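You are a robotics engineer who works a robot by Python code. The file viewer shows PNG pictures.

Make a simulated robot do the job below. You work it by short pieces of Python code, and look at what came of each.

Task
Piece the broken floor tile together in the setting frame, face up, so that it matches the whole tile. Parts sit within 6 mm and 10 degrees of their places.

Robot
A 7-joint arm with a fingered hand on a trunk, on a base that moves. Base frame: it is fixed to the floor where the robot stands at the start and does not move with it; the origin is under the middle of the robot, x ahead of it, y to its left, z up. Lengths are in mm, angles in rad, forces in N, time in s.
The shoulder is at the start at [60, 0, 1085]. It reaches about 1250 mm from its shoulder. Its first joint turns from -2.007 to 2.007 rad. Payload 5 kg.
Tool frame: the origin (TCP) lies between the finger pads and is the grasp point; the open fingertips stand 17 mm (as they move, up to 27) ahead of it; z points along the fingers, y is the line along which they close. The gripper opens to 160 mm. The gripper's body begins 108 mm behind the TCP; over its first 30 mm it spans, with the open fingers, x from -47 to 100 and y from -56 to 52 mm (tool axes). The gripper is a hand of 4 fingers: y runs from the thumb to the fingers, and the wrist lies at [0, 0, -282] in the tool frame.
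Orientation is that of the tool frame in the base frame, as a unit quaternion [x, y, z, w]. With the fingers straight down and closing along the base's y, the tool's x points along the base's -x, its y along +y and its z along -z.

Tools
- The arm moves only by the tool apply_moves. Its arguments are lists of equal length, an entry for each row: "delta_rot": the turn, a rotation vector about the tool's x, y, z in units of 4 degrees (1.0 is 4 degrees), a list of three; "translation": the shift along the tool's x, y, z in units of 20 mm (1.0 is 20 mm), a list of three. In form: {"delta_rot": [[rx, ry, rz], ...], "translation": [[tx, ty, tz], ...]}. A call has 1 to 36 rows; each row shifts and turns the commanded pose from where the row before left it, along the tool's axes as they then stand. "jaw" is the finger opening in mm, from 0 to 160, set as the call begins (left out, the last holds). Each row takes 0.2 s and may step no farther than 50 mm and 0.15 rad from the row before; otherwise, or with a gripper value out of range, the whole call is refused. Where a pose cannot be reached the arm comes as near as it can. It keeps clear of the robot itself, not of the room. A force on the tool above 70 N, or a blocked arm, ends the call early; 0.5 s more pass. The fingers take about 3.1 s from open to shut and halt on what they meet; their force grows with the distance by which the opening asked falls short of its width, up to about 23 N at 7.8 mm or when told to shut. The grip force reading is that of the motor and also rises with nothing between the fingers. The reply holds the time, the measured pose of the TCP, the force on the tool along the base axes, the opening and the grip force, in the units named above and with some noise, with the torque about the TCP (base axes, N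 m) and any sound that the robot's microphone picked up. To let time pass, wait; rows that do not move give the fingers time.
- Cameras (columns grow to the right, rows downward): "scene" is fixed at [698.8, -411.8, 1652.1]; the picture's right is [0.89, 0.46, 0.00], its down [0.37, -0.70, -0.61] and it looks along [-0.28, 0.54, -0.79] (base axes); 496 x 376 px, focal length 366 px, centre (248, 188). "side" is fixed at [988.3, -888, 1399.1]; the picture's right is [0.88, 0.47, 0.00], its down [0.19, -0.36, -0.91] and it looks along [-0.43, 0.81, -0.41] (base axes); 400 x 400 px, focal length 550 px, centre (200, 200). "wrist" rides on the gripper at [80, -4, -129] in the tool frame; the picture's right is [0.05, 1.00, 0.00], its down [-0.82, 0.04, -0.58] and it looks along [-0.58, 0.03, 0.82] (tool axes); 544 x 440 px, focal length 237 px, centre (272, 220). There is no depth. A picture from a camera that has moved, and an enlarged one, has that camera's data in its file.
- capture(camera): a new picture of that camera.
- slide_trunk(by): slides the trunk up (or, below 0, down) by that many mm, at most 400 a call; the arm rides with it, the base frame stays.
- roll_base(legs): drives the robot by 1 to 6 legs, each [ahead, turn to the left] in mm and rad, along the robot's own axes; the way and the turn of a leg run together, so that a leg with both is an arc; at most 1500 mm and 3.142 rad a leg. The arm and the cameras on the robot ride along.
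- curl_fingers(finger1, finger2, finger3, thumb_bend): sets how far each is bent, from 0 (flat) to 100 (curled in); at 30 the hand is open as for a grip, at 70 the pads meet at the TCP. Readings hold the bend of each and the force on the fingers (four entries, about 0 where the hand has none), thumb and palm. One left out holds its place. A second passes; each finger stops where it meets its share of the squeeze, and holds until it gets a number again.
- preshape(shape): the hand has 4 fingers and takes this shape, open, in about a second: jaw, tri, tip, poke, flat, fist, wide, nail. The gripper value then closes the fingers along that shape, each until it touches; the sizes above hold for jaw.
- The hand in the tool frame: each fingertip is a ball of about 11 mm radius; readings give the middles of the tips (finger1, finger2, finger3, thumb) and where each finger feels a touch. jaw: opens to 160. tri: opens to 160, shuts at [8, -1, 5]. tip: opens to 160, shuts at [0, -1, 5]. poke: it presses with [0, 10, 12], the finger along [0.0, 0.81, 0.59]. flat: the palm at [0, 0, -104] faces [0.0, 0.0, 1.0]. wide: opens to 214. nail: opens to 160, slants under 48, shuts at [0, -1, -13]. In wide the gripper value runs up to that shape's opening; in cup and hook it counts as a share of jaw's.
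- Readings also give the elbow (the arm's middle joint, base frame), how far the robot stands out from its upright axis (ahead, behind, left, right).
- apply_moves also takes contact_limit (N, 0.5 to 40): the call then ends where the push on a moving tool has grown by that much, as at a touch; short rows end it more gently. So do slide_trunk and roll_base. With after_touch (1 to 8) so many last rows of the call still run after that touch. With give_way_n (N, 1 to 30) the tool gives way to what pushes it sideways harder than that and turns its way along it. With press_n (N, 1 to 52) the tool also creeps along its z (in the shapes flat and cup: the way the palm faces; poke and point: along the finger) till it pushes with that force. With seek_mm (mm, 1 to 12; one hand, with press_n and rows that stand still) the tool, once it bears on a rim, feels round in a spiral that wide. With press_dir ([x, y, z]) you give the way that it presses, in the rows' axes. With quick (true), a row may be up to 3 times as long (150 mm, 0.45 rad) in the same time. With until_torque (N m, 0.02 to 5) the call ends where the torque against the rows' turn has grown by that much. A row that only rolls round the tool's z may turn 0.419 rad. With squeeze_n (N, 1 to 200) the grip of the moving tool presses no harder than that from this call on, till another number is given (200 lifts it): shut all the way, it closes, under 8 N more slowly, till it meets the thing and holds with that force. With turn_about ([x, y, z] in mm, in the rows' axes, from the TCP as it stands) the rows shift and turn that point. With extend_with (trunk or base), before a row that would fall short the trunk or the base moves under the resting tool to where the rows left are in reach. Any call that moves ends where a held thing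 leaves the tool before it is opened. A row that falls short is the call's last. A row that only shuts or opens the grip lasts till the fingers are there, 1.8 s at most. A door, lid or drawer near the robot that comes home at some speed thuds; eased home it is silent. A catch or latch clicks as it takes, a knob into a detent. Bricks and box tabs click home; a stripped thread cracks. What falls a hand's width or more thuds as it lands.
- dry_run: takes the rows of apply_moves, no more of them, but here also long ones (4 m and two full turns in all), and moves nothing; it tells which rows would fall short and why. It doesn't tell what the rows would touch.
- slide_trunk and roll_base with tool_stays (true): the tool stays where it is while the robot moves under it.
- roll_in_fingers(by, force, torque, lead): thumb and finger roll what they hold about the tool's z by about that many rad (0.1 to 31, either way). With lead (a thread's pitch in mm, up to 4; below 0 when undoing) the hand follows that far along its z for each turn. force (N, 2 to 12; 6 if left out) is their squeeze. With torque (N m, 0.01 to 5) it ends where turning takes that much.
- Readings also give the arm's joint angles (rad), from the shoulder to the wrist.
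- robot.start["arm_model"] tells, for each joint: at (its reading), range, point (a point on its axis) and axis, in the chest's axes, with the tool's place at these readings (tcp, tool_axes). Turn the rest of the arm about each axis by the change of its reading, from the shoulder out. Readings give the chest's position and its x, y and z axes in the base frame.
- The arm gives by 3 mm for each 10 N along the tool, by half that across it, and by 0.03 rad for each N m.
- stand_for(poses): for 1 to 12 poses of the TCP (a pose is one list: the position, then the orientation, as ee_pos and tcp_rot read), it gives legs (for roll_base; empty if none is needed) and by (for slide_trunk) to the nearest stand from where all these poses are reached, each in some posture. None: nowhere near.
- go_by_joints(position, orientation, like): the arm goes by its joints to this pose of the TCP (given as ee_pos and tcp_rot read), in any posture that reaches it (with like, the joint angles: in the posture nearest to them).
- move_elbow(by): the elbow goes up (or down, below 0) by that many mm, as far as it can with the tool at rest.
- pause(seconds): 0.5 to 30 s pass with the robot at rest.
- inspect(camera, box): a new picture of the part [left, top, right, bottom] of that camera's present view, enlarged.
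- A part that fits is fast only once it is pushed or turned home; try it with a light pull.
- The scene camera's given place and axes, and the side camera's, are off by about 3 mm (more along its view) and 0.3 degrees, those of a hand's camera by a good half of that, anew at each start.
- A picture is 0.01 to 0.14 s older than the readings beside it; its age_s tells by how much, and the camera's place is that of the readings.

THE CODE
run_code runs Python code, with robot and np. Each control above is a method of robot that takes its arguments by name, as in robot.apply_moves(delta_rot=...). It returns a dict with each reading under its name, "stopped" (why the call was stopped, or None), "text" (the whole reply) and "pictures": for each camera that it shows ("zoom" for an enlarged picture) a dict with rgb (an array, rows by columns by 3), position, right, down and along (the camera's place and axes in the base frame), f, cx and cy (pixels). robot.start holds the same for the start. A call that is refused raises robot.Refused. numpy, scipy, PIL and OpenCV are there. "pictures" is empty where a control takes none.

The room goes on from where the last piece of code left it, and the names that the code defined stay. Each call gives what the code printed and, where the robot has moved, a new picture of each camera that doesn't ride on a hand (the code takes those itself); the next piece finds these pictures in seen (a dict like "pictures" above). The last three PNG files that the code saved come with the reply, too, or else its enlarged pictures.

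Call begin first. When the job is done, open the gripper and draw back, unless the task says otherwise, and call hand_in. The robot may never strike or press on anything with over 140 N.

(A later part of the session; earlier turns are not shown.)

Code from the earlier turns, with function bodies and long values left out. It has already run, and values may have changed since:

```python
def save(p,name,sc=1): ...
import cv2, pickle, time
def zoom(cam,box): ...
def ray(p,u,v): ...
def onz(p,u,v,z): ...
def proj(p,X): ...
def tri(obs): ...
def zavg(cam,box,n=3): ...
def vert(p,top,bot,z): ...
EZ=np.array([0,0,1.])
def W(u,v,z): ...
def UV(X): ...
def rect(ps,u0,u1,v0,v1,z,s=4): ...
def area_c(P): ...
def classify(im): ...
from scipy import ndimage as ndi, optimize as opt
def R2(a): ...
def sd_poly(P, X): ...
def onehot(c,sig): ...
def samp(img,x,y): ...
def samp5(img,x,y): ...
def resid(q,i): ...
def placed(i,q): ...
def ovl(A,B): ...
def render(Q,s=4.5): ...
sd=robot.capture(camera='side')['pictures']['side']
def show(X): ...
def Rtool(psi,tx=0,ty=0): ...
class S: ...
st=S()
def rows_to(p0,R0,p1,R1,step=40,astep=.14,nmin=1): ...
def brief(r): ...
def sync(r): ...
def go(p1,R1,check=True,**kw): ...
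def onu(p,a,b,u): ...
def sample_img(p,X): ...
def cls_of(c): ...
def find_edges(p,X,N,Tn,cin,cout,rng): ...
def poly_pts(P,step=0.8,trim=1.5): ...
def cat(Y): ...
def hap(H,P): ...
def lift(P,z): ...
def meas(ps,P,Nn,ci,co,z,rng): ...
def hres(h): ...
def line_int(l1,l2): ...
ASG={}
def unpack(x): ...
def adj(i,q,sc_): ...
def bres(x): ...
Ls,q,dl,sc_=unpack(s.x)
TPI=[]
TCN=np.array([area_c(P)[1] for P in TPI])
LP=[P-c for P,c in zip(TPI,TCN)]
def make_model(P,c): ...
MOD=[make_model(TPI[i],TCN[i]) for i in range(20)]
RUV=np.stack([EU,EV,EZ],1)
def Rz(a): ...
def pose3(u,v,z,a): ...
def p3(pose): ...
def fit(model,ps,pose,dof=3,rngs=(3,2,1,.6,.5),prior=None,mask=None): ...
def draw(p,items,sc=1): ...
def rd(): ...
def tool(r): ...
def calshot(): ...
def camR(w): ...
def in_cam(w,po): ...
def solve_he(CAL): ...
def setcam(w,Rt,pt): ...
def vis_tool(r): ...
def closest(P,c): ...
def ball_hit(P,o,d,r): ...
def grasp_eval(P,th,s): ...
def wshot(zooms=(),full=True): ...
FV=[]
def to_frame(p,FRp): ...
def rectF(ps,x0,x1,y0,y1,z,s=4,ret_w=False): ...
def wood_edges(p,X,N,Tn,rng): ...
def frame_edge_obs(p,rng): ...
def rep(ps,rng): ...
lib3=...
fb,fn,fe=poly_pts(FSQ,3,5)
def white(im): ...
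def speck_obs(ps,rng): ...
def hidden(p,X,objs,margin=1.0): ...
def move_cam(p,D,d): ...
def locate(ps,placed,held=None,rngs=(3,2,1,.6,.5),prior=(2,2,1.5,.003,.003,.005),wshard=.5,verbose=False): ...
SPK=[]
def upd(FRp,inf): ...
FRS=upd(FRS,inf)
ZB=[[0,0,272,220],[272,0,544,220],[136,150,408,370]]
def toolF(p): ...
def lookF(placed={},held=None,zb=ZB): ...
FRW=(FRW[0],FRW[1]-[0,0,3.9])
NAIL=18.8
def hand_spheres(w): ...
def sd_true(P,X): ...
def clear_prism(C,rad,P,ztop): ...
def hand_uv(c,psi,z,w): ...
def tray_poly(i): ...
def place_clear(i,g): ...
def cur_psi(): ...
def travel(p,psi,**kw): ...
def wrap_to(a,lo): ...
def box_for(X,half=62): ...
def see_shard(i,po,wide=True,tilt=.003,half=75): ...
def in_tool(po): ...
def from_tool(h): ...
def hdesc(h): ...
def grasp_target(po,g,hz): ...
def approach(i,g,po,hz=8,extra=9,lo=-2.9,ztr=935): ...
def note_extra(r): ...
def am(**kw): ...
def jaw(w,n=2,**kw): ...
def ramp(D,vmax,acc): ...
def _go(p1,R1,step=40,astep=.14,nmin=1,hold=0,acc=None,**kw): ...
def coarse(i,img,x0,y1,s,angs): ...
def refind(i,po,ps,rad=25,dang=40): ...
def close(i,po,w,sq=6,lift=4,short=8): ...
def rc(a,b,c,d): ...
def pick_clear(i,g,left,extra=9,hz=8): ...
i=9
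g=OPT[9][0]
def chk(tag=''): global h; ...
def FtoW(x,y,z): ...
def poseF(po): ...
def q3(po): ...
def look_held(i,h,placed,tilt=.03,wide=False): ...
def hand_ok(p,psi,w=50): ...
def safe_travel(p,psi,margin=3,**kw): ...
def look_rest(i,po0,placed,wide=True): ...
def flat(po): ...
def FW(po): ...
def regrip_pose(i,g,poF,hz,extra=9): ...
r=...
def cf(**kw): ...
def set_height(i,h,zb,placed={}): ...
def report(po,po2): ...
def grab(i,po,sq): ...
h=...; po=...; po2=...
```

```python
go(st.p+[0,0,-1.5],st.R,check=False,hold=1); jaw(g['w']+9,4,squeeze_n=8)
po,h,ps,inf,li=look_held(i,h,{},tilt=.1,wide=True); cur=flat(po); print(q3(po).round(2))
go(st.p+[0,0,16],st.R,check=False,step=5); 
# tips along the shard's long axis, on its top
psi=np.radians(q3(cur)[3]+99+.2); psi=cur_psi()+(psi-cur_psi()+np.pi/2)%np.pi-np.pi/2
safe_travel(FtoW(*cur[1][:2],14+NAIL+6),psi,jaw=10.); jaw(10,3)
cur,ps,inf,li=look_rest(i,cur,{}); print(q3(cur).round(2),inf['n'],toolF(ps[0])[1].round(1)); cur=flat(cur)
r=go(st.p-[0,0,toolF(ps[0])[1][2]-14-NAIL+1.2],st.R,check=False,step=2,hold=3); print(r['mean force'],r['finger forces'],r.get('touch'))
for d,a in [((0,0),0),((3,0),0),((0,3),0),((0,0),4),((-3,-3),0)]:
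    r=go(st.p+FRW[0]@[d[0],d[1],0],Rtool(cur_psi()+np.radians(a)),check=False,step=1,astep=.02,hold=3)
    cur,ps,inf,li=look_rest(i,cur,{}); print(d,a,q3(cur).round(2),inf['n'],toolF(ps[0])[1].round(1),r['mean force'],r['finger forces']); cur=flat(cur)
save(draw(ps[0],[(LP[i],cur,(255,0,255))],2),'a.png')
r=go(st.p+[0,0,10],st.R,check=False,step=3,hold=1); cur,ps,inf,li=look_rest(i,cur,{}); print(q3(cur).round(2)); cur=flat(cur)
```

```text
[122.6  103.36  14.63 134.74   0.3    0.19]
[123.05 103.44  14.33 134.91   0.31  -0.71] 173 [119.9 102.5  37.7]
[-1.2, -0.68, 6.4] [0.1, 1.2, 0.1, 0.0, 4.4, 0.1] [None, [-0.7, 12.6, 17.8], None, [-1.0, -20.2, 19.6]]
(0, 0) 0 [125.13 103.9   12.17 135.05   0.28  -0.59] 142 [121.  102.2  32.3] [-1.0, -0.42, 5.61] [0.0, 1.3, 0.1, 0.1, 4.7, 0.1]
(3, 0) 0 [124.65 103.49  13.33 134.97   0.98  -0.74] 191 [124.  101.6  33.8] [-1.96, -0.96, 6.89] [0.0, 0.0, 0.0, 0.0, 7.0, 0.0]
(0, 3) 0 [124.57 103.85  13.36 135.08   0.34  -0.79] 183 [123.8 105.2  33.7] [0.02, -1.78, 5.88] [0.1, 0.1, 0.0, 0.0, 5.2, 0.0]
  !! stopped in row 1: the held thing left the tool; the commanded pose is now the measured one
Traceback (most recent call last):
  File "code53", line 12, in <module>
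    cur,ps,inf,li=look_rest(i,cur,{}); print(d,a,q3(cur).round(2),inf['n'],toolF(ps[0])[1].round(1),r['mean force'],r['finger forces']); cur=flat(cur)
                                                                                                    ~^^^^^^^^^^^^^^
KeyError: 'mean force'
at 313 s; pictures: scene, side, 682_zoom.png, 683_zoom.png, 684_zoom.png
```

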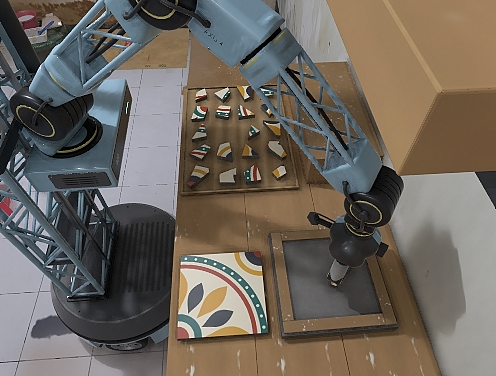

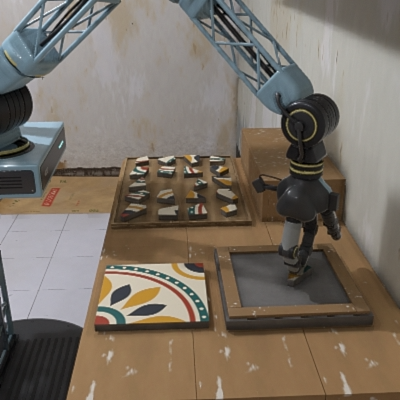

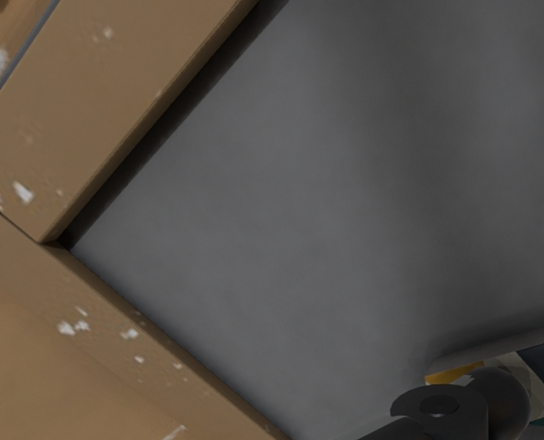

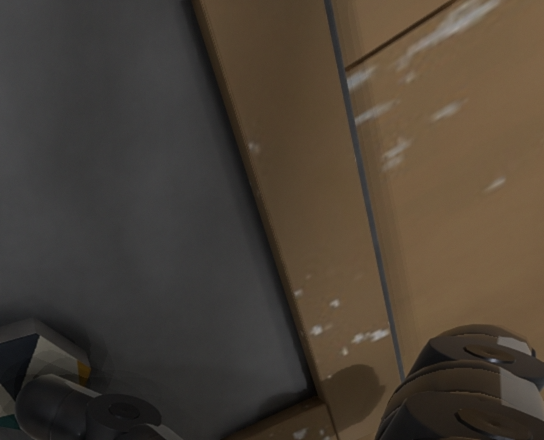

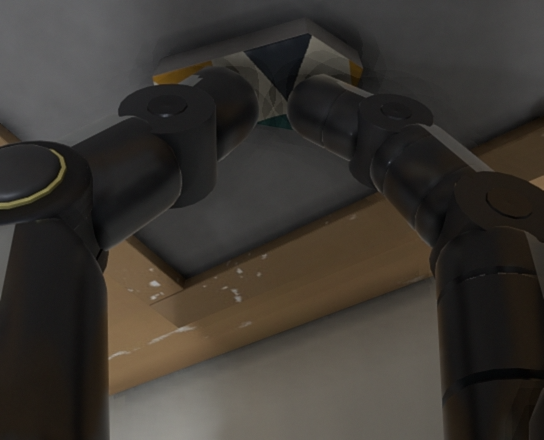

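```python
go(st.p+[0,0,45],Rtool(cur_psi()),check=False,step=8,acc=3)
travel(FtoW(100,100,80),np.radians(-20))
cur,ps,inf,li=look_rest(i,cur,{}); print(q3(cur).round(2),inf['n']); cur=flat(cur)
r=robot.preshape(shape='poke'); print(r['text'])
c=proj(sd,st.p+[0,0,30]); save(zoom('side',[c[0]-50,c[1]-60,c[0]+50,c[1]+40]),'a.png',2)
save(wshot()[0],'b.png',2)
```

```text
[123.56 103.36  14.02 134.37   1.84   1.  ] 329
time_s: 319.2
ee_pos: [699.4, -0.2, 899.2]
tcp_rot: [0.632, 0.775, 0.003, 0.001]
force: [0.1, 0.2, -0.1]
wrist_torque: [-0.01, 0.0, -0.01]
opening: 0.0
gripper_force: 0.0
shape: poke
bend: [81.0, 79.0, 81.0, 34.0]
finger forces: [0.0, 0.0, 0.0, 0.0, 0.0, 0.1]
fingertips: [[29.3, 13.0, -37.6], [-0.9, 15.3, -34.6], [-29.6, 12.2, -37.6], [0.7, 6.0, 4.7]]
joint angles: [0.215, 0.726, -0.471, 1.602, 0.396, 0.906, -0.476]
elbow: [322.5, 84.7, 1436.3]
trunk travel left (down, up): [-440.0, 550.0]
robot x, y, heading: [-76.3, -47.5, 0.557]
stands out: [781.0, 310.0, 350.0, 441.0]
chest position: [-76.6, -47.2, 1084.7]
chest axes: [[0.8489, 0.5285, -0.0001], [-0.5285, 0.8489, 0.0001], [0.0001, 0.0, 1.0]]
at 319 s; pictures: scene, side, a.png, b.png
```

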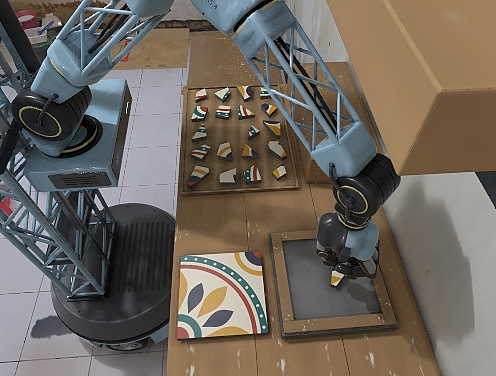

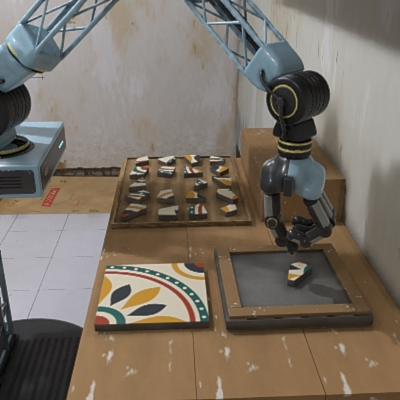

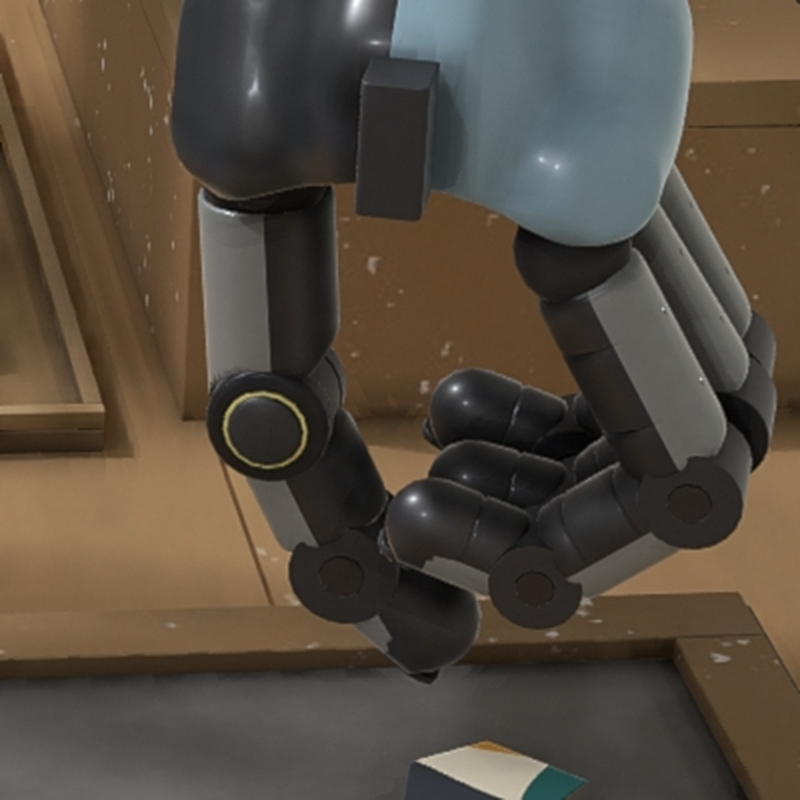

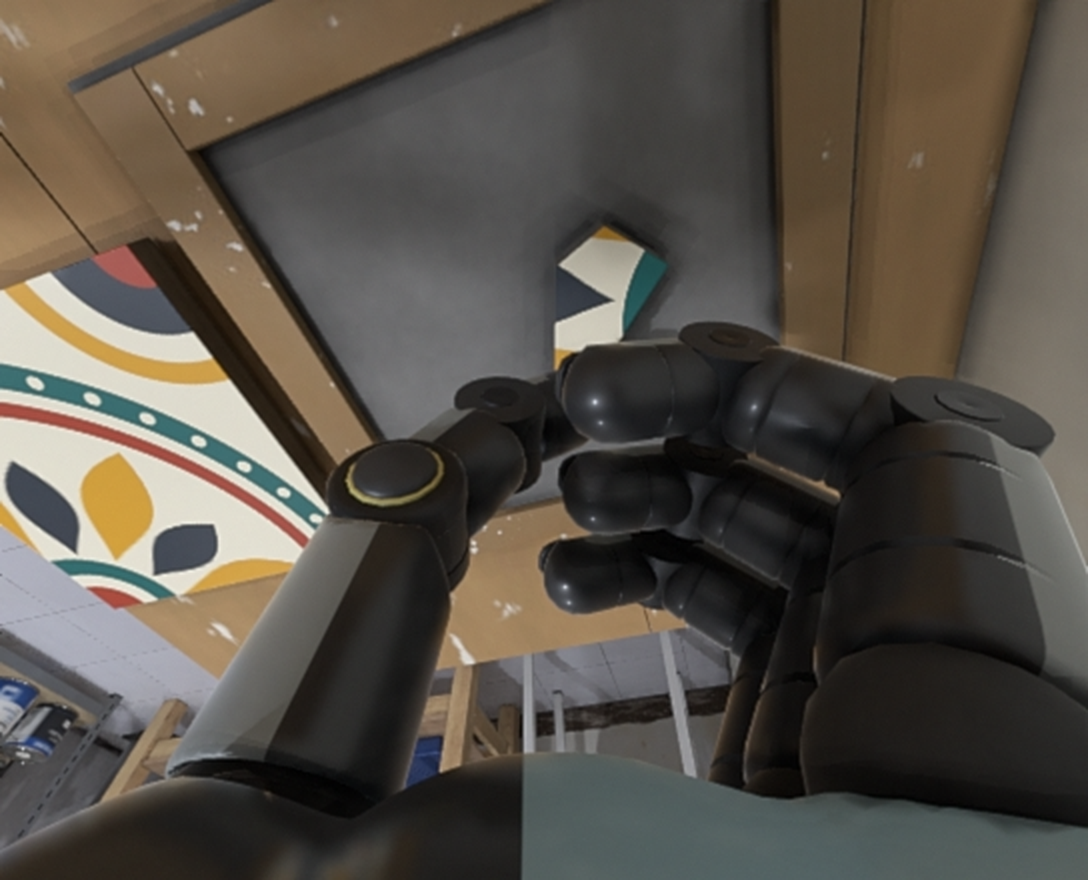

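```python
robot.preshape(shape='tip'); r=jaw(160,4,squeeze_n=200); r=cf(finger1=0,finger2=0,finger3=0,thumb_bend=30); r=cf(finger2=0); print(r['bend'],r['fingertips'])
TB=np.array(r['fingertips'][3]); TB[0]=0
def look_many(ids,placed,X,wide=True,half=90):
    """relocate camera without ids, then refit ids flat on the floor"""
    v=wshot([box_for(FtoW(*X),half)]+ZB,full=False); ps=[to_frame(p,FRW) for p in v]
    ps,li=locate(ps,{k:p for k,p in placed.items() if k not in ids},(ids[0],placed[ids[0]])); out={}
    for k in ids:
        out[k],inf=fit(MOD[k],ps[:1],flat(placed[k]),dof=3,rngs=(4,3,2,1,.6,.4) if wide else (1.5,1,.6,.4))
        out[k]=(out[k],inf['n'])
    return out,ps,li
psi=np.radians(-150); R=Rtool(psi)
tgt=FtoW(*cur[1][:2],14+6)-R@(TB+[0,0,13])+[0,0,1.2]
safe_travel(np.r_[tgt[:2],st.p[2]],psi); go(tgt,R,step=8,hold=2)
o,ps,li=look_many([9],{9:cur},cur[1]); cur=o[9][0]; Rt,pt=toolF(ps[0]); print(q3(cur).round(2),o[9][1],li['n'],'thumb at',(pt+Rt@TB).round(1))
for k in range(9):
    r=go(st.p-[0,0,1],st.R,check=False,hold=3); print(r['mean force'],r['finger forces'],r.get('touch'))
    if r['mean force'][2]>2: break
save(draw(ps[0],[(LP[i],cur,(255,0,255))],2),'a.png')
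for d in [(0,0),(3,0),(0,3),(-3,-3),(-6,0)]:
    r=go(st.p+FRW[0]@[d[0],d[1],0],st.R,check=False,step=1,hold=3)
    o,ps,li=look_many([9],{9:cur},cur[1]); cur=o[9][0]; Rt,pt=toolF(ps[0]); print(d,q3(cur)[[0,1,3]].round(2),o[9][1],'tcp-thumb at',(pt+Rt@TB).round(1),r.get('mean force'),r['finger forces'][4],r['fingertips'][3])
r=go(st.p+[0,0,8],st.R,check=False,step=2,hold=2); o,ps,li=look_many([9],{9:cur},cur[1]); cur=o[9][0]; print(q3(cur).round(2))
```

```text
[0.0, 1.0, 0.0, 30.0] [[30.7, 126.0, -16.5], [-0.8, 126.5, -16.1], [-29.9, 125.3, -16.9], [0.3, -93.1, 4.9]]
[123.7  104.46  14.   134.89  -0.    -0.  ] 246 (110, 18, 0) thumb at [123.2 102.8  32.1]
[-0.02, -0.12, 0.04] [0.0, 0.1, 0.1, 0.0, 0.0, 0.0] None
[0.26, -0.16, 0.06] [0.0, 0.1, 0.0, 0.0, 0.0, 0.0] None
[-0.22, 0.27, 0.0] [0.0, 0.1, 0.0, 0.1, 0.0, 0.0] None
[-0.15, -0.25, -0.19] [0.0, 0.0, 0.0, 0.0, 0.5, 0.0] [None, None, None, [0.4, -93.1, 16.1]]
[0.09, 0.16, 1.16] [0.0, 0.0, 0.0, 0.0, 0.5, 0.0] [None, None, None, [-0.1, -92.5, 15.2]]
[-0.05, 0.3, 1.33] [0.0, 0.0, 0.0, 0.1, 1.1, 0.1] [None, None, None, [-0.2, -91.6, 14.5]]
[-0.56, -0.5, 2.21] [0.1, 0.1, 0.1, 0.1, 2.6, 0.0] [None, None, None, [0.0, -91.9, 13.4]]
(0, 0) [123.81 104.57 134.9 ] 237 tcp-thumb at [124.1 102.8  25.6] [0.22, -0.36, 2.07] 2.4 [0.7, -91.8, 2.9]
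(3, 0) [125.52 104.39 134.8 ] 238 tcp-thumb at [126.6 102.8  25.5] [-1.15, -0.61, 3.21] 3.0 [0.7, -91.8, 2.9]
(0, 3) [126.34 105.89 134.76] 237 tcp-thumb at [127.1 104.7  25.5] [0.47, -0.6, 2.95] 2.9 [0.7, -91.8, 2.9]
(-3, -3) [126.08 105.73 134.81] 232 tcp-thumb at [124.2 103.4  25.4] [0.62, 0.89, 2.07] 2.0 [0.9, -92.9, 2.5]
(-6, 0) [123.13 106.24 133.58] 233 tcp-thumb at [118.  102.8  25.5] [0.34, -0.05, 1.34] 1.5 [0.9, -92.9, 2.5]
[123.11 106.11  14.   133.57  -0.    -0.  ]
at 345 s; pictures: scene, side, a.png
```

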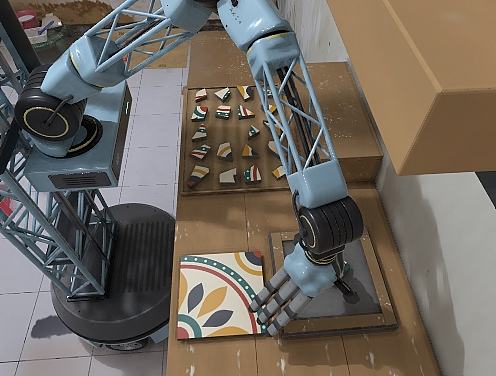

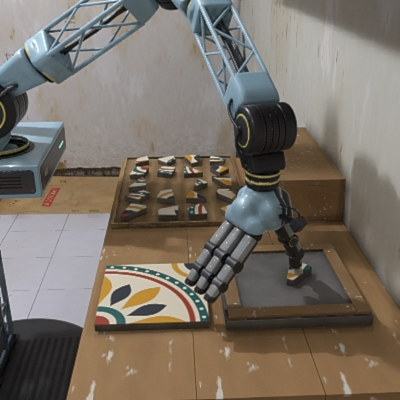

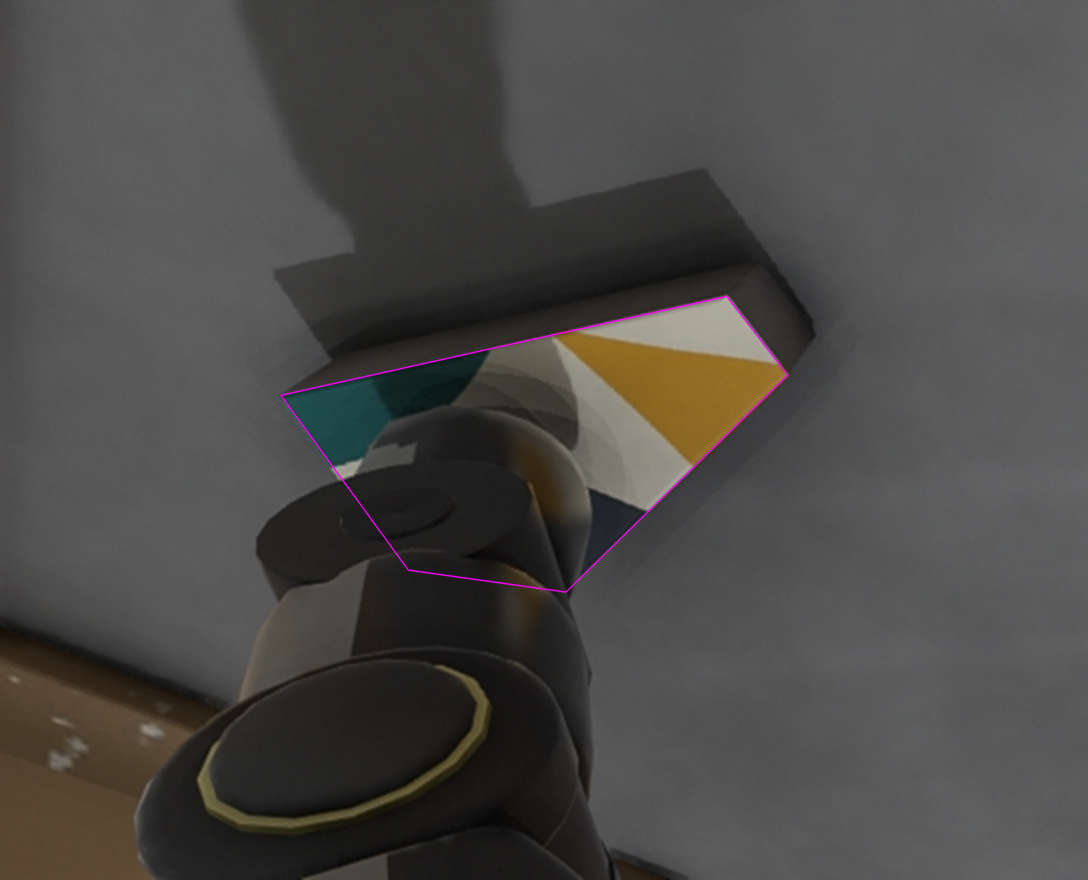

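```python
go(st.p+[0,0,50],st.R,step=15,acc=5)
travel(W(480,-260,950),np.radians(0)); robot.preshape(shape='tip'); jaw(50,3)
r=go(W(420,-100,990),Rtool(0))
r=note_extra(robot.roll_base(legs=[[0,0.98],[-144,0],[0,-0.98]])); sync(r); cur_psi(); print(brief(r),r['robot x, y, heading'],UV(np.r_[r['robot x, y, heading'][:2],0]))
go(W(440,-170,950),Rtool(0))
for (u,v,z,ps_) in [(282,-28,826,-32),(282,-28,826,145),(290,64,826,55),(290,64,826,-125),(284,243,826,85),(520,335,826,166),(675,-445,842,183),(675,-445,842,-177),(655,-285,842,105)]:
    dr,tr=rows_to(st.p,st.R,W(u,v,z),Rtool(np.radians(ps_)))
    print((u,v,z,ps_),robot.dry_run(delta_rot=dr,translation=tr)['text'].split('\n')[0][:140])
```

```text
uvz [ 344.1 -210.7  987.3] psi 1.5 tilt 0.3 F [-0.8, 0.3, -1.0] open 50.0 gf 0.1 stop None [-74.3, -195.1, 0.585] [-165.51296146 -127.23977204]
(282, -28, 826, -32) every row is in reach
(282, -28, 826, 145) every row is in reach
(290, 64, 826, 55) every row is in reach
(290, 64, 826, -125) every row is in reach
(284, 243, 826, 85) every row is in reach
(520, 335, 826, 166) every row is in reach
(675, -445, 842, 183) every row is in reach
(675, -445, 842, -177) every row is in reach
(655, -285, 842, 105) every row is in reach
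at 365 s; pictures: scene, side
```

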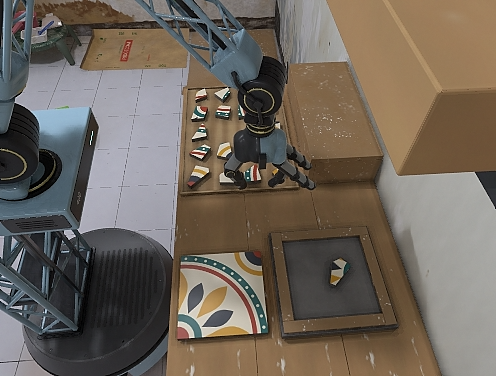

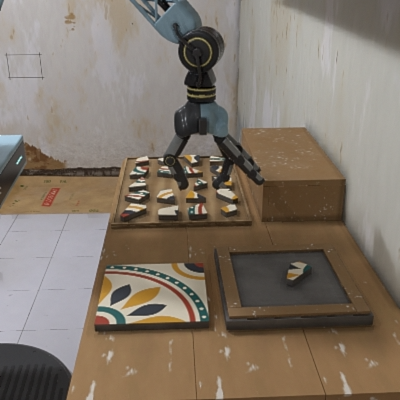

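```python
def scene_views(n=1): return [to_frame(zavg('scene',[x,y,x+82,y+62],n),FRS) for y in (225,268) for x in (272,312)]
def edge_bias(i,ps,po):
    M=MOD[i]; R,t=po; X=np.c_[M['P'],0*M['P'][:,0]]@R.T+t; N=np.c_[M['N'],0*M['P'][:,0]]@R.T; out=[]
    O=[find_edges(p,X,N,np.cross(R[:,2],N),M['ci'],M['co'],.6) for p in ps]
    for e in range(-1,len(LP[i])):
        o=np.concatenate([a[0][a[1]&(M['e']==e)] for a in O]); out.append(round(float(np.median(o)),2) if len(o) else None)
    return out
sv=scene_views(); sv2,li=locate(sv,{},(9,cur),prior=(2,2,2,.002,.002,.003)); print(li['d'].round(2),li['n'],li['rms'])
po,inf=fit(MOD[9],sv,cur,dof=3); print('scene',q3(po).round(2),edge_bias(9,sv,po)); print(q3(fit(MOD[9],sv,po,dof=6,rngs=(.6,.5))[0]).round(2))
cur=po; FF=[]
for ps_ in (-20,70,-120):
    if ps_==-120: travel(FtoW(110,100,60),np.radians(-20))
    travel(FtoW(*cur[1][:2],60),np.radians(ps_),hold=2)
    v=wshot([box_for(FtoW(*cur[1]),75)]+ZB,full=False); ps,li=locate([to_frame(p,FRW) for p in v],{},(9,cur),rngs=(5,4,3,2,1,.6,.5),prior=(5,5,2,.003,.003,.01))
    F_=upd(FRW,li); FF.append(p3((F_[0],F_[1]+F_[0]@[100,100,0]))); print(FF[-1].round(2),li['n'],li['rms'])
    po,inf=fit(MOD[9],ps[:1],cur,dof=3); print('  wrist',q3(po).round(2),edge_bias(9,ps[:1],po),q3(fit(MOD[9],ps[:1],po,dof=6,rngs=(.6,.5))[0]).round(2))
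```

```text
[-0.05 -0.06  0.08] (350, 31, 0) 0.03
scene [123.17 105.81  14.   133.65  -0.    -0.  ] [-0.01, -0.07, -0.04, 0.06, -0.05, 0.07]
[124.38 107.51  10.04 133.57  -0.54  -0.62]
[ 597.36 -366.47  821.9    -0.13   -0.12    0.04] (131, 17, 0) 0.18
  wrist [122.69 104.91  14.   133.75  -0.    -0.  ] [-0.09, 0.06, 0.12, 0.33, 0.01, 0.13] [122.78 105.19  14.62 133.58   0.62   0.04]
[ 596.62 -365.89  821.61   -0.04   -0.14   -0.12] (144, 20, 0) 0.09
  wrist [123.31 105.14  14.   133.67  -0.    -0.  ] [-0.09, 0.12, 0.08, 0.23, -0.0, 0.18] [122.78 105.29  15.15 133.64   0.45  -0.59]
[ 595.57 -367.35  820.62    0.12   -0.1     0.28] (159, 22, 0) 0.13
  wrist [122.42 105.57  14.   133.61  -0.    -0.  ] [-0.04, 0.14, 0.09, 0.25, 0.01, 0.21] [122.9  105.33  15.19 133.59  -0.36   0.23]
at 376 s; pictures: scene, side, 793_zoom.png, 794_zoom.png, 795_zoom.png
```

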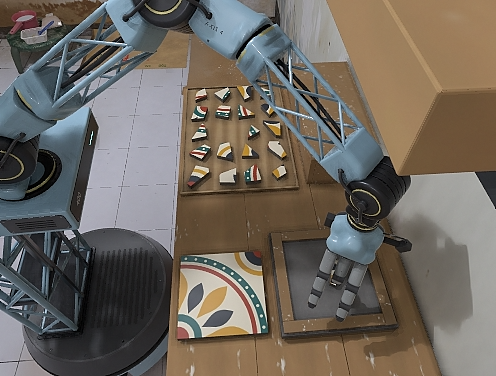

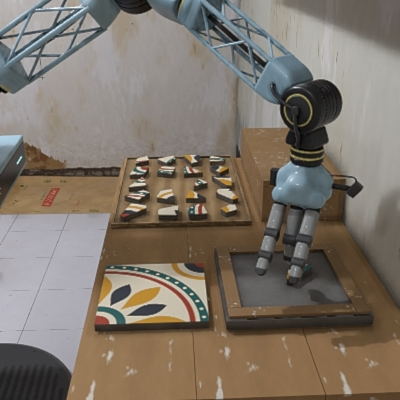

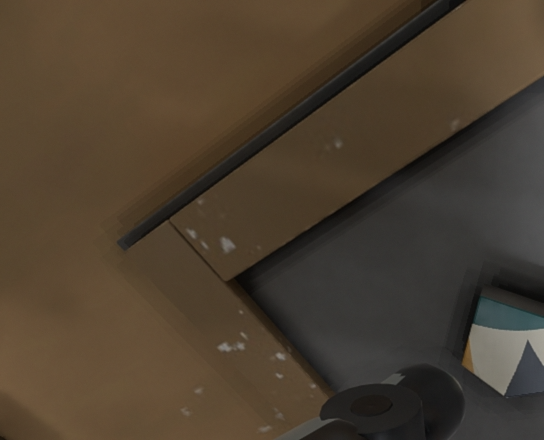

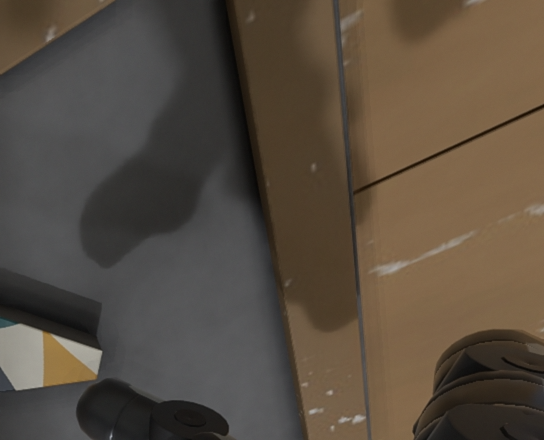

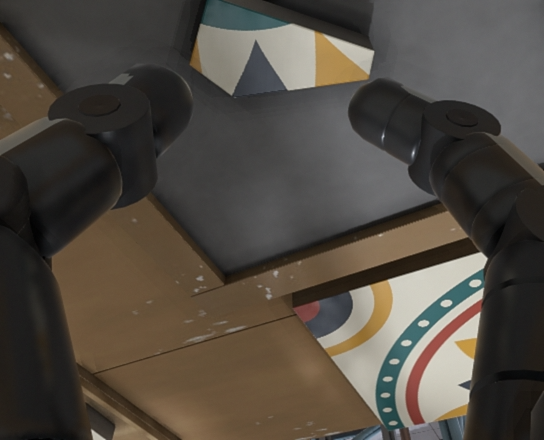

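```python
FRW_old=(FRW[0],FRW[1]+[0,0,3.9])
m_=np.mean(FF,0); FRW=(RUV@Rz(np.radians(m_[3])),W(*m_[:3])); FRW=(FRW[0],FRW[1]-FRW[0]@[100,100,0])
ns={}; exec(lib3.replace("np.array([True]),5.,-2)","np.array([True]),40.,-2)").replace("add(p,X,N,Tn,o,ok,1.,-1)","add(p,X,N,Tn,o,ok,.002,-1)").replace('def locate','def locate_s'))
rows=[]
views=[[to_frame(p,FRW_old) for p in v[1:]] for v in FV]+[ps[1:]]
for v in views:
    q,li=locate_s(v,{},rngs=(3,2,1,.6,.5,.5),prior=(5,5,5,.006,.006,.01)); so=np.array([o[1] for o in speck_obs(q,1.2)]); print(li['n'],np.abs(so).mean(0).round(2),li['sd'][:3].round(2))
    for p in q:
        X,N,Tn,o,ok=frame_edge_obs(p,1.2); tanv=((p['position']-X)*N).sum(1)/(p['position'][2]-X[:,2])
        for k in range(4):
            m=ok&(fe==k)
            if m.sum()>12: rows.append((k,X[m,2][0],np.median(tanv[m]),np.median(o[m])))
rows=np.array(sorted(rows)); print(rows.round(2))
```

```text
(171, 19, 0) [0.04 0.02] [0.14 0.13 0.05]
(210, 20, 0) [0.04 0.03] [0.09 0.07 0.05]
(167, 20, 0) [0.03 0.02] [0.08 0.11 0.05]
(155, 14, 0) [0.02 0.02] [0.14 0.15 0.05]
(157, 22, 0) [0.02 0.02] [0.09 0.11 0.05]
[[ 0.    0.    0.18  0.05]
 [ 0.    0.    0.37  0.29]
 [ 0.    0.    0.57  0.36]
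 [ 0.    0.    0.57  0.36]
 [ 0.    0.    0.73  0.38]
 [ 0.    0.    0.73  0.4 ]
 [ 0.    0.    0.91  0.4 ]
 [ 1.    0.    0.03 -0.06]
 [ 1.    0.    0.16 -0.18]
 [ 1.    0.    0.28 -0.1 ]
 [ 1.    0.    0.28 -0.1 ]
 [ 1.    0.    0.51  0.04]
 [ 1.    0.    0.51  0.04]
 [ 2.    0.    0.09 -0.31]
 [ 2.    0.    0.09 -0.26]
 [ 2.    0.    0.27 -0.17]
 [ 2.    0.    0.27 -0.16]
 [ 2.    0.    0.44 -0.02]
 [ 2.    0.    0.44 -0.02]
 [ 2.    0.    0.72  0.1 ]
 [ 2.    0.    0.72  0.13]
 [ 2.    0.    0.83  0.11]
 [ 3.    0.    0.12 -0.23]
 [ 3.    0.    0.49  0.37]
 [ 3.    0.    0.49  0.39]
 [ 3.    0.    0.73  0.53]]
at 376 s; pictures: none, as the robot has not moved
```

```python
travel(FtoW(100,100,80),np.radians(-20)); travel(W(440,-170,950),np.radians(-20))
import matplotlib; 
```

```text
Traceback (most recent call last):
  File "code59", line 3, in <module>
    import matplotlib;
    ^^^^^^^^^^^^^^^^^
ModuleNotFoundError: No module named 'matplotlib'
at 380 s; pictures: scene, side
```

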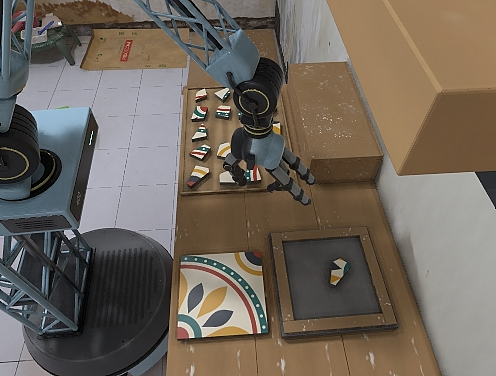

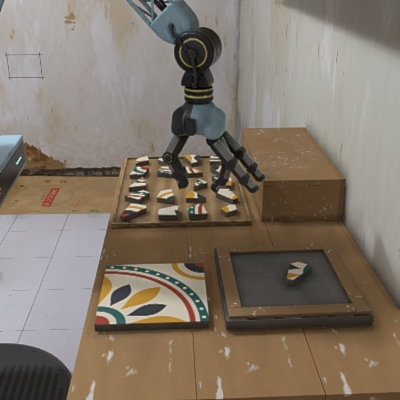

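```python
def vface(p,A,B,z0,z1,s=20):
    ts=np.linspace(0,1,300); zs=np.arange(z1,z0,-1/s); X=A[None,None]+(B-A)[None,None]*ts[None,:,None]+zs[:,None,None]*EZ
    P=(proj(p,X)-.5).astype(np.float32); return cv2.remap(p['rgb'],P[...,0],P[...,1],cv2.INTER_CUBIC),zs
def sidez(X):
    c=proj(sd,X); return zavg('side',[c[0]-33,c[1]-33,c[0]+33,c[1]+33],4)
def FS(x,y,z): return FRS[1]+FRS[0]@np.array([x,y,z],float)
V9=LP[9]@R2(np.radians(133.6)).T+[122.8,105.3]; print(V9.round(1))
k=np.argmin((V9+np.roll(V9,-1,0))[:,1]); A,B=V9[k],V9[(k+1)%5]
ims=[]
for A_,B_ in [(FS(*(A*.75+B*.25),0),FS(*(A*.25+B*.75),0)),(FS(60,200.6,0),FS(110,200.6,0)),(FS(60,-24.6,0),FS(110,-24.6,0)),(W(300,-482.6,803),W(340,-482.7,803))]:
    p=sidez((A_+B_)/2); im,zs=vface(p,A_,B_,-6,22); pr=im.astype(float).mean(1); g=np.linalg.norm(ndi.gaussian_filter1d(pr,4,axis=0,order=1),axis=1)
    pk=[j for j in range(1,len(g)-1) if g[j]>g[j-1] and g[j]>=g[j+1] and g[j]>.35]; print([(round(zs[j],2),round(g[j],1)) for j in pk]); ims.append(im)
save(np.hstack(ims),'a.png')
```

```text
[[134.3 136.2]
 [112.8 127.8]
 [ 96.   75.5]
 [106.6  69.1]
 [154.6 114.9]]
[(np.float64(17.85), np.float64(1.5)), (np.float64(16.4), np.float64(1.5)), (np.float64(14.45), np.float64(0.4)), (np.float64(13.4), np.float64(8.1)), (np.float64(-0.4), np.float64(1.6)), (np.float64(-1.6), np.float64(1.5)), (np.float64(-3.6), np.float64(0.6)), (np.float64(-4.25), np.float64(0.6)), (np.float64(-5.35), np.float64(0.6))]
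[(np.float64(17.85), np.float64(0.7)), (np.float64(3.9), np.float64(2.5)), (np.float64(2.65), np.float64(0.4)), (np.float64(1.75), np.float64(0.4)), (np.float64(-1.65), np.float64(0.7)), (np.float64(-2.45), np.float64(0.6)), (np.float64(-3.95), np.float64(0.7))]
[(np.float64(21.75), np.float64(0.6)), (np.float64(5.2), np.float64(1.9)), (np.float64(4.45), np.float64(1.8)), (np.float64(3.15), np.float64(0.5)), (np.float64(1.85), np.float64(0.4)), (np.float64(-1.0), np.float64(1.7)), (np.float64(-1.85), np.float64(0.7)), (np.float64(-3.9), np.float64(1.8)), (np.float64(-4.95), np.float64(1.7)), (np.float64(-5.65), np.float64(1.6))]
[(np.float64(21.5), np.float64(0.6)), (np.float64(19.1), np.float64(0.6)), (np.float64(17.6), np.float64(0.6)), (np.float64(16.45), np.float64(0.6)), (np.float64(15.4), np.float64(0.6)), (np.float64(13.45), np.float64(7.7)), (np.float64(1.75), np.float64(0.5)), (np.float64(0.55), np.float64(0.5)), (np.float64(-0.55), np.float64(2.0)), (np.float64(-1.7), np.float64(3.2)), (np.float64(-4.35), np.float64(0.4)), (np.float64(-5.6), np.float64(0.6))]
at 380 s; pictures: a.png
```

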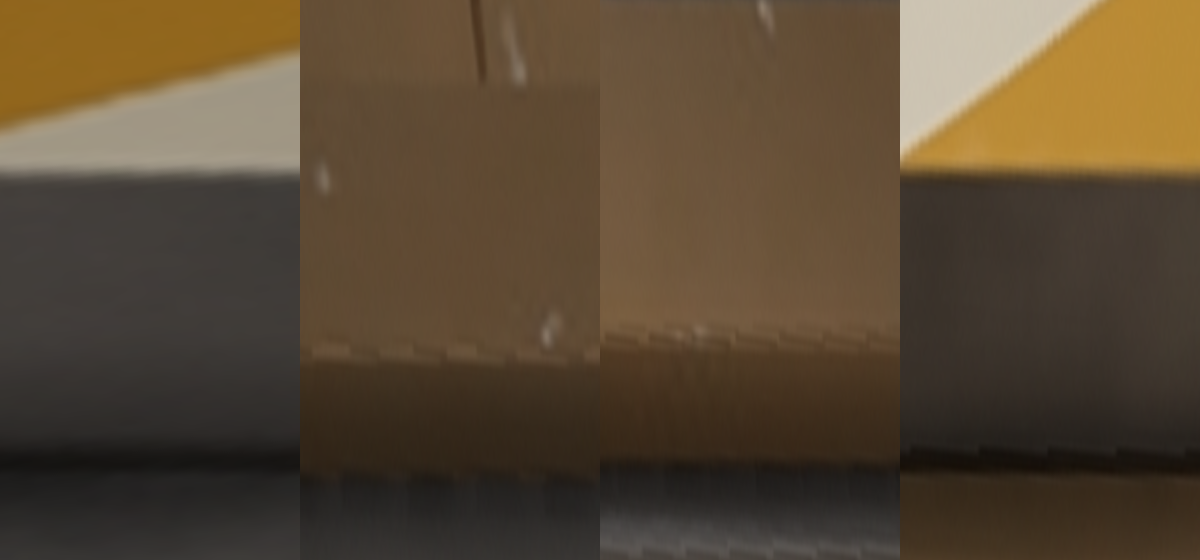

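```python
TT=15.
SPK=[(c-.16,t) for c,t in SPK]; FRS=(FRS[0],FRS[1]+FRS[0]@[.16,.16,0]); FRW=(FRW[0],FRW[1]+FRW[0]@[.16,.16,0])
spk_keep=SPK
exec(lib3.replace("np.array([True]),5.,-2)","np.array([True]),20.,-2)").replace("add(p,X,N,Tn,o,ok,1.,-1)","add(p,X,N,Tn,o,ok,.08,-1)").replace("(0,-2,-4,-6,-8,-10,-12,-14)","(0,-2,-4,-6,-8,-10,-12,-15)"))
def flat(po): q=q3(po); return (Rz(np.radians(q[3])),np.r_[q[:2],TT])
def mk(x,y,a): return (Rz(a),np.array([x,y,TT]))
PAIRS=[]
for j in range(len(Ls)):
    l=Ls[j]; d=np.array([-l[1],l[0]]); mem=[]
    for (i_,k),(jj,s_) in ASG.items():
        if jj==j: a,b=sorted([TPI[i_][k]@d,TPI[i_][(k+1)%len(TPI[i_])]@d]); mem.append((i_,s_,a,b))
    for (i_,s_,a,b) in mem:
        if s_<0: continue
        if j<4: PAIRS.append((i_,-1,l[:2],[l[:2]*l[2]+d*a,l[:2]*l[2]+d*b])); continue
        for (i2,s2,a2,b2) in mem:
            lo_,hi_=max(a,a2),min(b,b2)
            if s2<0 and hi_-lo_>-2: PAIRS.append((i_,i2,l[:2],[l[:2]*l[2]+d*lo_,l[:2]*l[2]+d*hi_]))
def dev(i,po): q=q3(po); return np.r_[q[:2]-TCN[i],np.radians(q[3])]
def disp(i,x,P): r=P-TCN[i]; return x[:2]+x[2]*np.array([-r[1],r[0]])
def gaps(X,ids=None):
    out=[]
    for a,b,n,Ps in PAIRS:
        if a not in X or (b>=0 and b not in X) or (ids is not None and a not in ids and b not in ids): continue
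        out.append((a,b,[1.2+n@((disp(b,X[b],P) if b>=0 else 0)-disp(a,X[a],P)) for P in Ps]))
    return out
ORDER=[9,4,2,14,11,7,5,19,16,13,1,6,12,17,10,18,15,8,3,0]
DROP={11:1.0,17:2.0,15:1.6,8:1.3,3:1.8,0:2.4}
def plan(placed,free=(),gmin=.55):
    X0={i:dev(i,po) for i,po in placed.items() if i not in free}; var=[i for i in ORDER if i not in X0]; rank={i:(-1 if i in X0 else ORDER.index(i)) for i in range(20)}; rank[-1]=-2
    A=[];c=[];des=[];wt=[]
    for a,b,n,Ps in PAIRS:
        if a in X0 and (b<0 or b in X0): continue
        later=a if rank[a]>rank[b] else b
        for P in Ps:
            row=np.zeros(3*len(var)); c0=1.2
            for k,s_ in ((a,-1),(b,1)):
                if k<0: continue
                r=P-TCN[k]; g_=s_*np.array([n[0],n[1],n@[-r[1],r[0]]])
                if k in X0: c0+=g_@X0[k]
                else: row[3*var.index(k):3*var.index(k)+3]=g_
            A.append(row);c.append(c0);des.append(DROP.get(later,1.0) if later not in free else .3)
    A=np.array(A);c=np.array(c);des=np.array(des); reg=np.tile([.12,.12,14],len(var)); gm=np.minimum(gmin,des)
    def f(x): g_=A@x+c; return np.r_[np.maximum(des-g_,0),4*np.maximum(gm-g_,0),reg*x]
    s=opt.least_squares(f,np.zeros(A.shape[1]),x_scale=np.tile([1,1,.02],len(var))); X=dict(X0); X.update({i:s.x[3*k:3*k+3] for k,i in enumerate(var)}); return X
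def tgt_pose(i,X): return mk(*(TCN[i]+X[i][:2]),X[i][2])
def show_gaps(X,ids): 
    for i in ids: print(i,'dev',X[i][:2].round(2),np.degrees(X[i][2]).round(2),'|',' '.join(f"{b if a==i else a}:{g_[0]:.1f}/{g_[1]:.1f}" for a,b,g_ in gaps(X,[i])))
XP=plan({}); show_gaps(XP,ORDER)
```

```text
9 dev [-0.78 -0.37] -0.04 | -1:0.8/0.8 11:0.8/0.8 4:0.8/0.8 7:0.9/0.8 14:0.9/0.8
4 dev [-0.37 -0.29] -0.05 | -1:0.9/0.9 -1:0.8/0.8 11:0.9/0.9 2:1.4/1.4 9:0.8/0.8
2 dev [-0.49 -0.15] -0.01 | -1:0.7/0.7 4:1.4/1.4 15:1.5/1.5 11:0.7/0.8
14 dev [-1.06 -0.54] 0.01 | 11:0.9/0.8 7:1.0/0.9 17:1.9/1.9 9:0.9/0.8
11 dev [-1.31 -0.95] -0.11 | 14:0.9/0.8 4:0.9/0.9 9:0.8/0.8 6:2.3/2.4 15:2.4/2.4 0:2.0/2.1 17:1.9/1.9 2:0.7/0.8
7 dev [-1.29 -0.54] 0.17 | -1:0.6/0.7 14:1.0/0.9 9:0.9/0.8 17:1.7/1.7 19:0.9/0.9
5 dev [0.31 0.19] -0.15 | -1:1.5/1.3 -1:0.9/0.8 17:1.9/1.9 19:3.0/3.2 12:1.0/1.1
19 dev [-1.58 -0.45] 0.21 | -1:0.7/0.8 17:1.8/1.7 5:3.0/3.2 7:0.9/0.9
16 dev [0.42 0.54] 0.02 | -1:0.8/0.8 -1:0.6/0.7 8:1.6/1.6 13:0.8/0.8 3:1.4/1.5
13 dev [0.51 1.04] 0.03 | -1:0.7/0.7 16:0.8/0.8 6:0.8/0.8 3:1.7/1.7 1:0.9/0.9
1 dev [0.4  1.32] -0.01 | -1:0.8/0.8 12:2.5/2.5 6:0.7/0.8 13:0.9/0.9
6 dev [ 1.81 -0.68] 0.13 | 11:2.3/2.4 12:1.0/1.1 17:1.5/1.6 1:0.7/0.8 13:0.8/0.8 0:2.0/2.1 3:2.9/3.0
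12 dev [0.34 0.01] -0.07 | -1:0.9/0.9 6:1.0/1.1 1:2.5/2.5 17:1.8/1.9 5:1.0/1.1
17 dev [-0.28 -0.41] -0.03 | 6:1.5/1.6 14:1.9/1.9 11:1.9/1.9 19:1.8/1.7 7:1.7/1.7 12:1.8/1.9 5:1.9/1.9
10 dev [-0.23  0.35] 0.28 | -1:0.8/1.0 18:1.1/1.3 15:1.4/1.4 8:1.2/1.0
18 dev [-0.21  0.3 ] 0.0 | -1:0.9/0.9 -1:1.0/1.0 15:1.5/1.5 10:1.1/1.3
15 dev [-0.08  0.01] -0.07 | -1:1.1/1.1 11:2.4/2.4 2:1.5/1.5 0:2.1/2.1 18:1.5/1.5 10:1.4/1.4 8:1.1/1.2
8 dev [-0.29  0.18] 0.05 | -1:1.0/1.0 3:1.5/1.5 0:2.3/2.3 16:1.6/1.6 15:1.1/1.2 10:1.2/1.0
3 dev [0.25 0.36] 0.04 | 8:1.5/1.5 16:1.4/1.5 13:1.7/1.7 6:2.9/3.0 0:2.0/2.0
0 dev [ 0.57 -0.63] 0.04 | 11:2.0/2.1 8:2.3/2.3 15:2.1/2.1 6:2.0/2.1 3:2.0/2.0
at 380 s; pictures: none, as the robot has not moved
```

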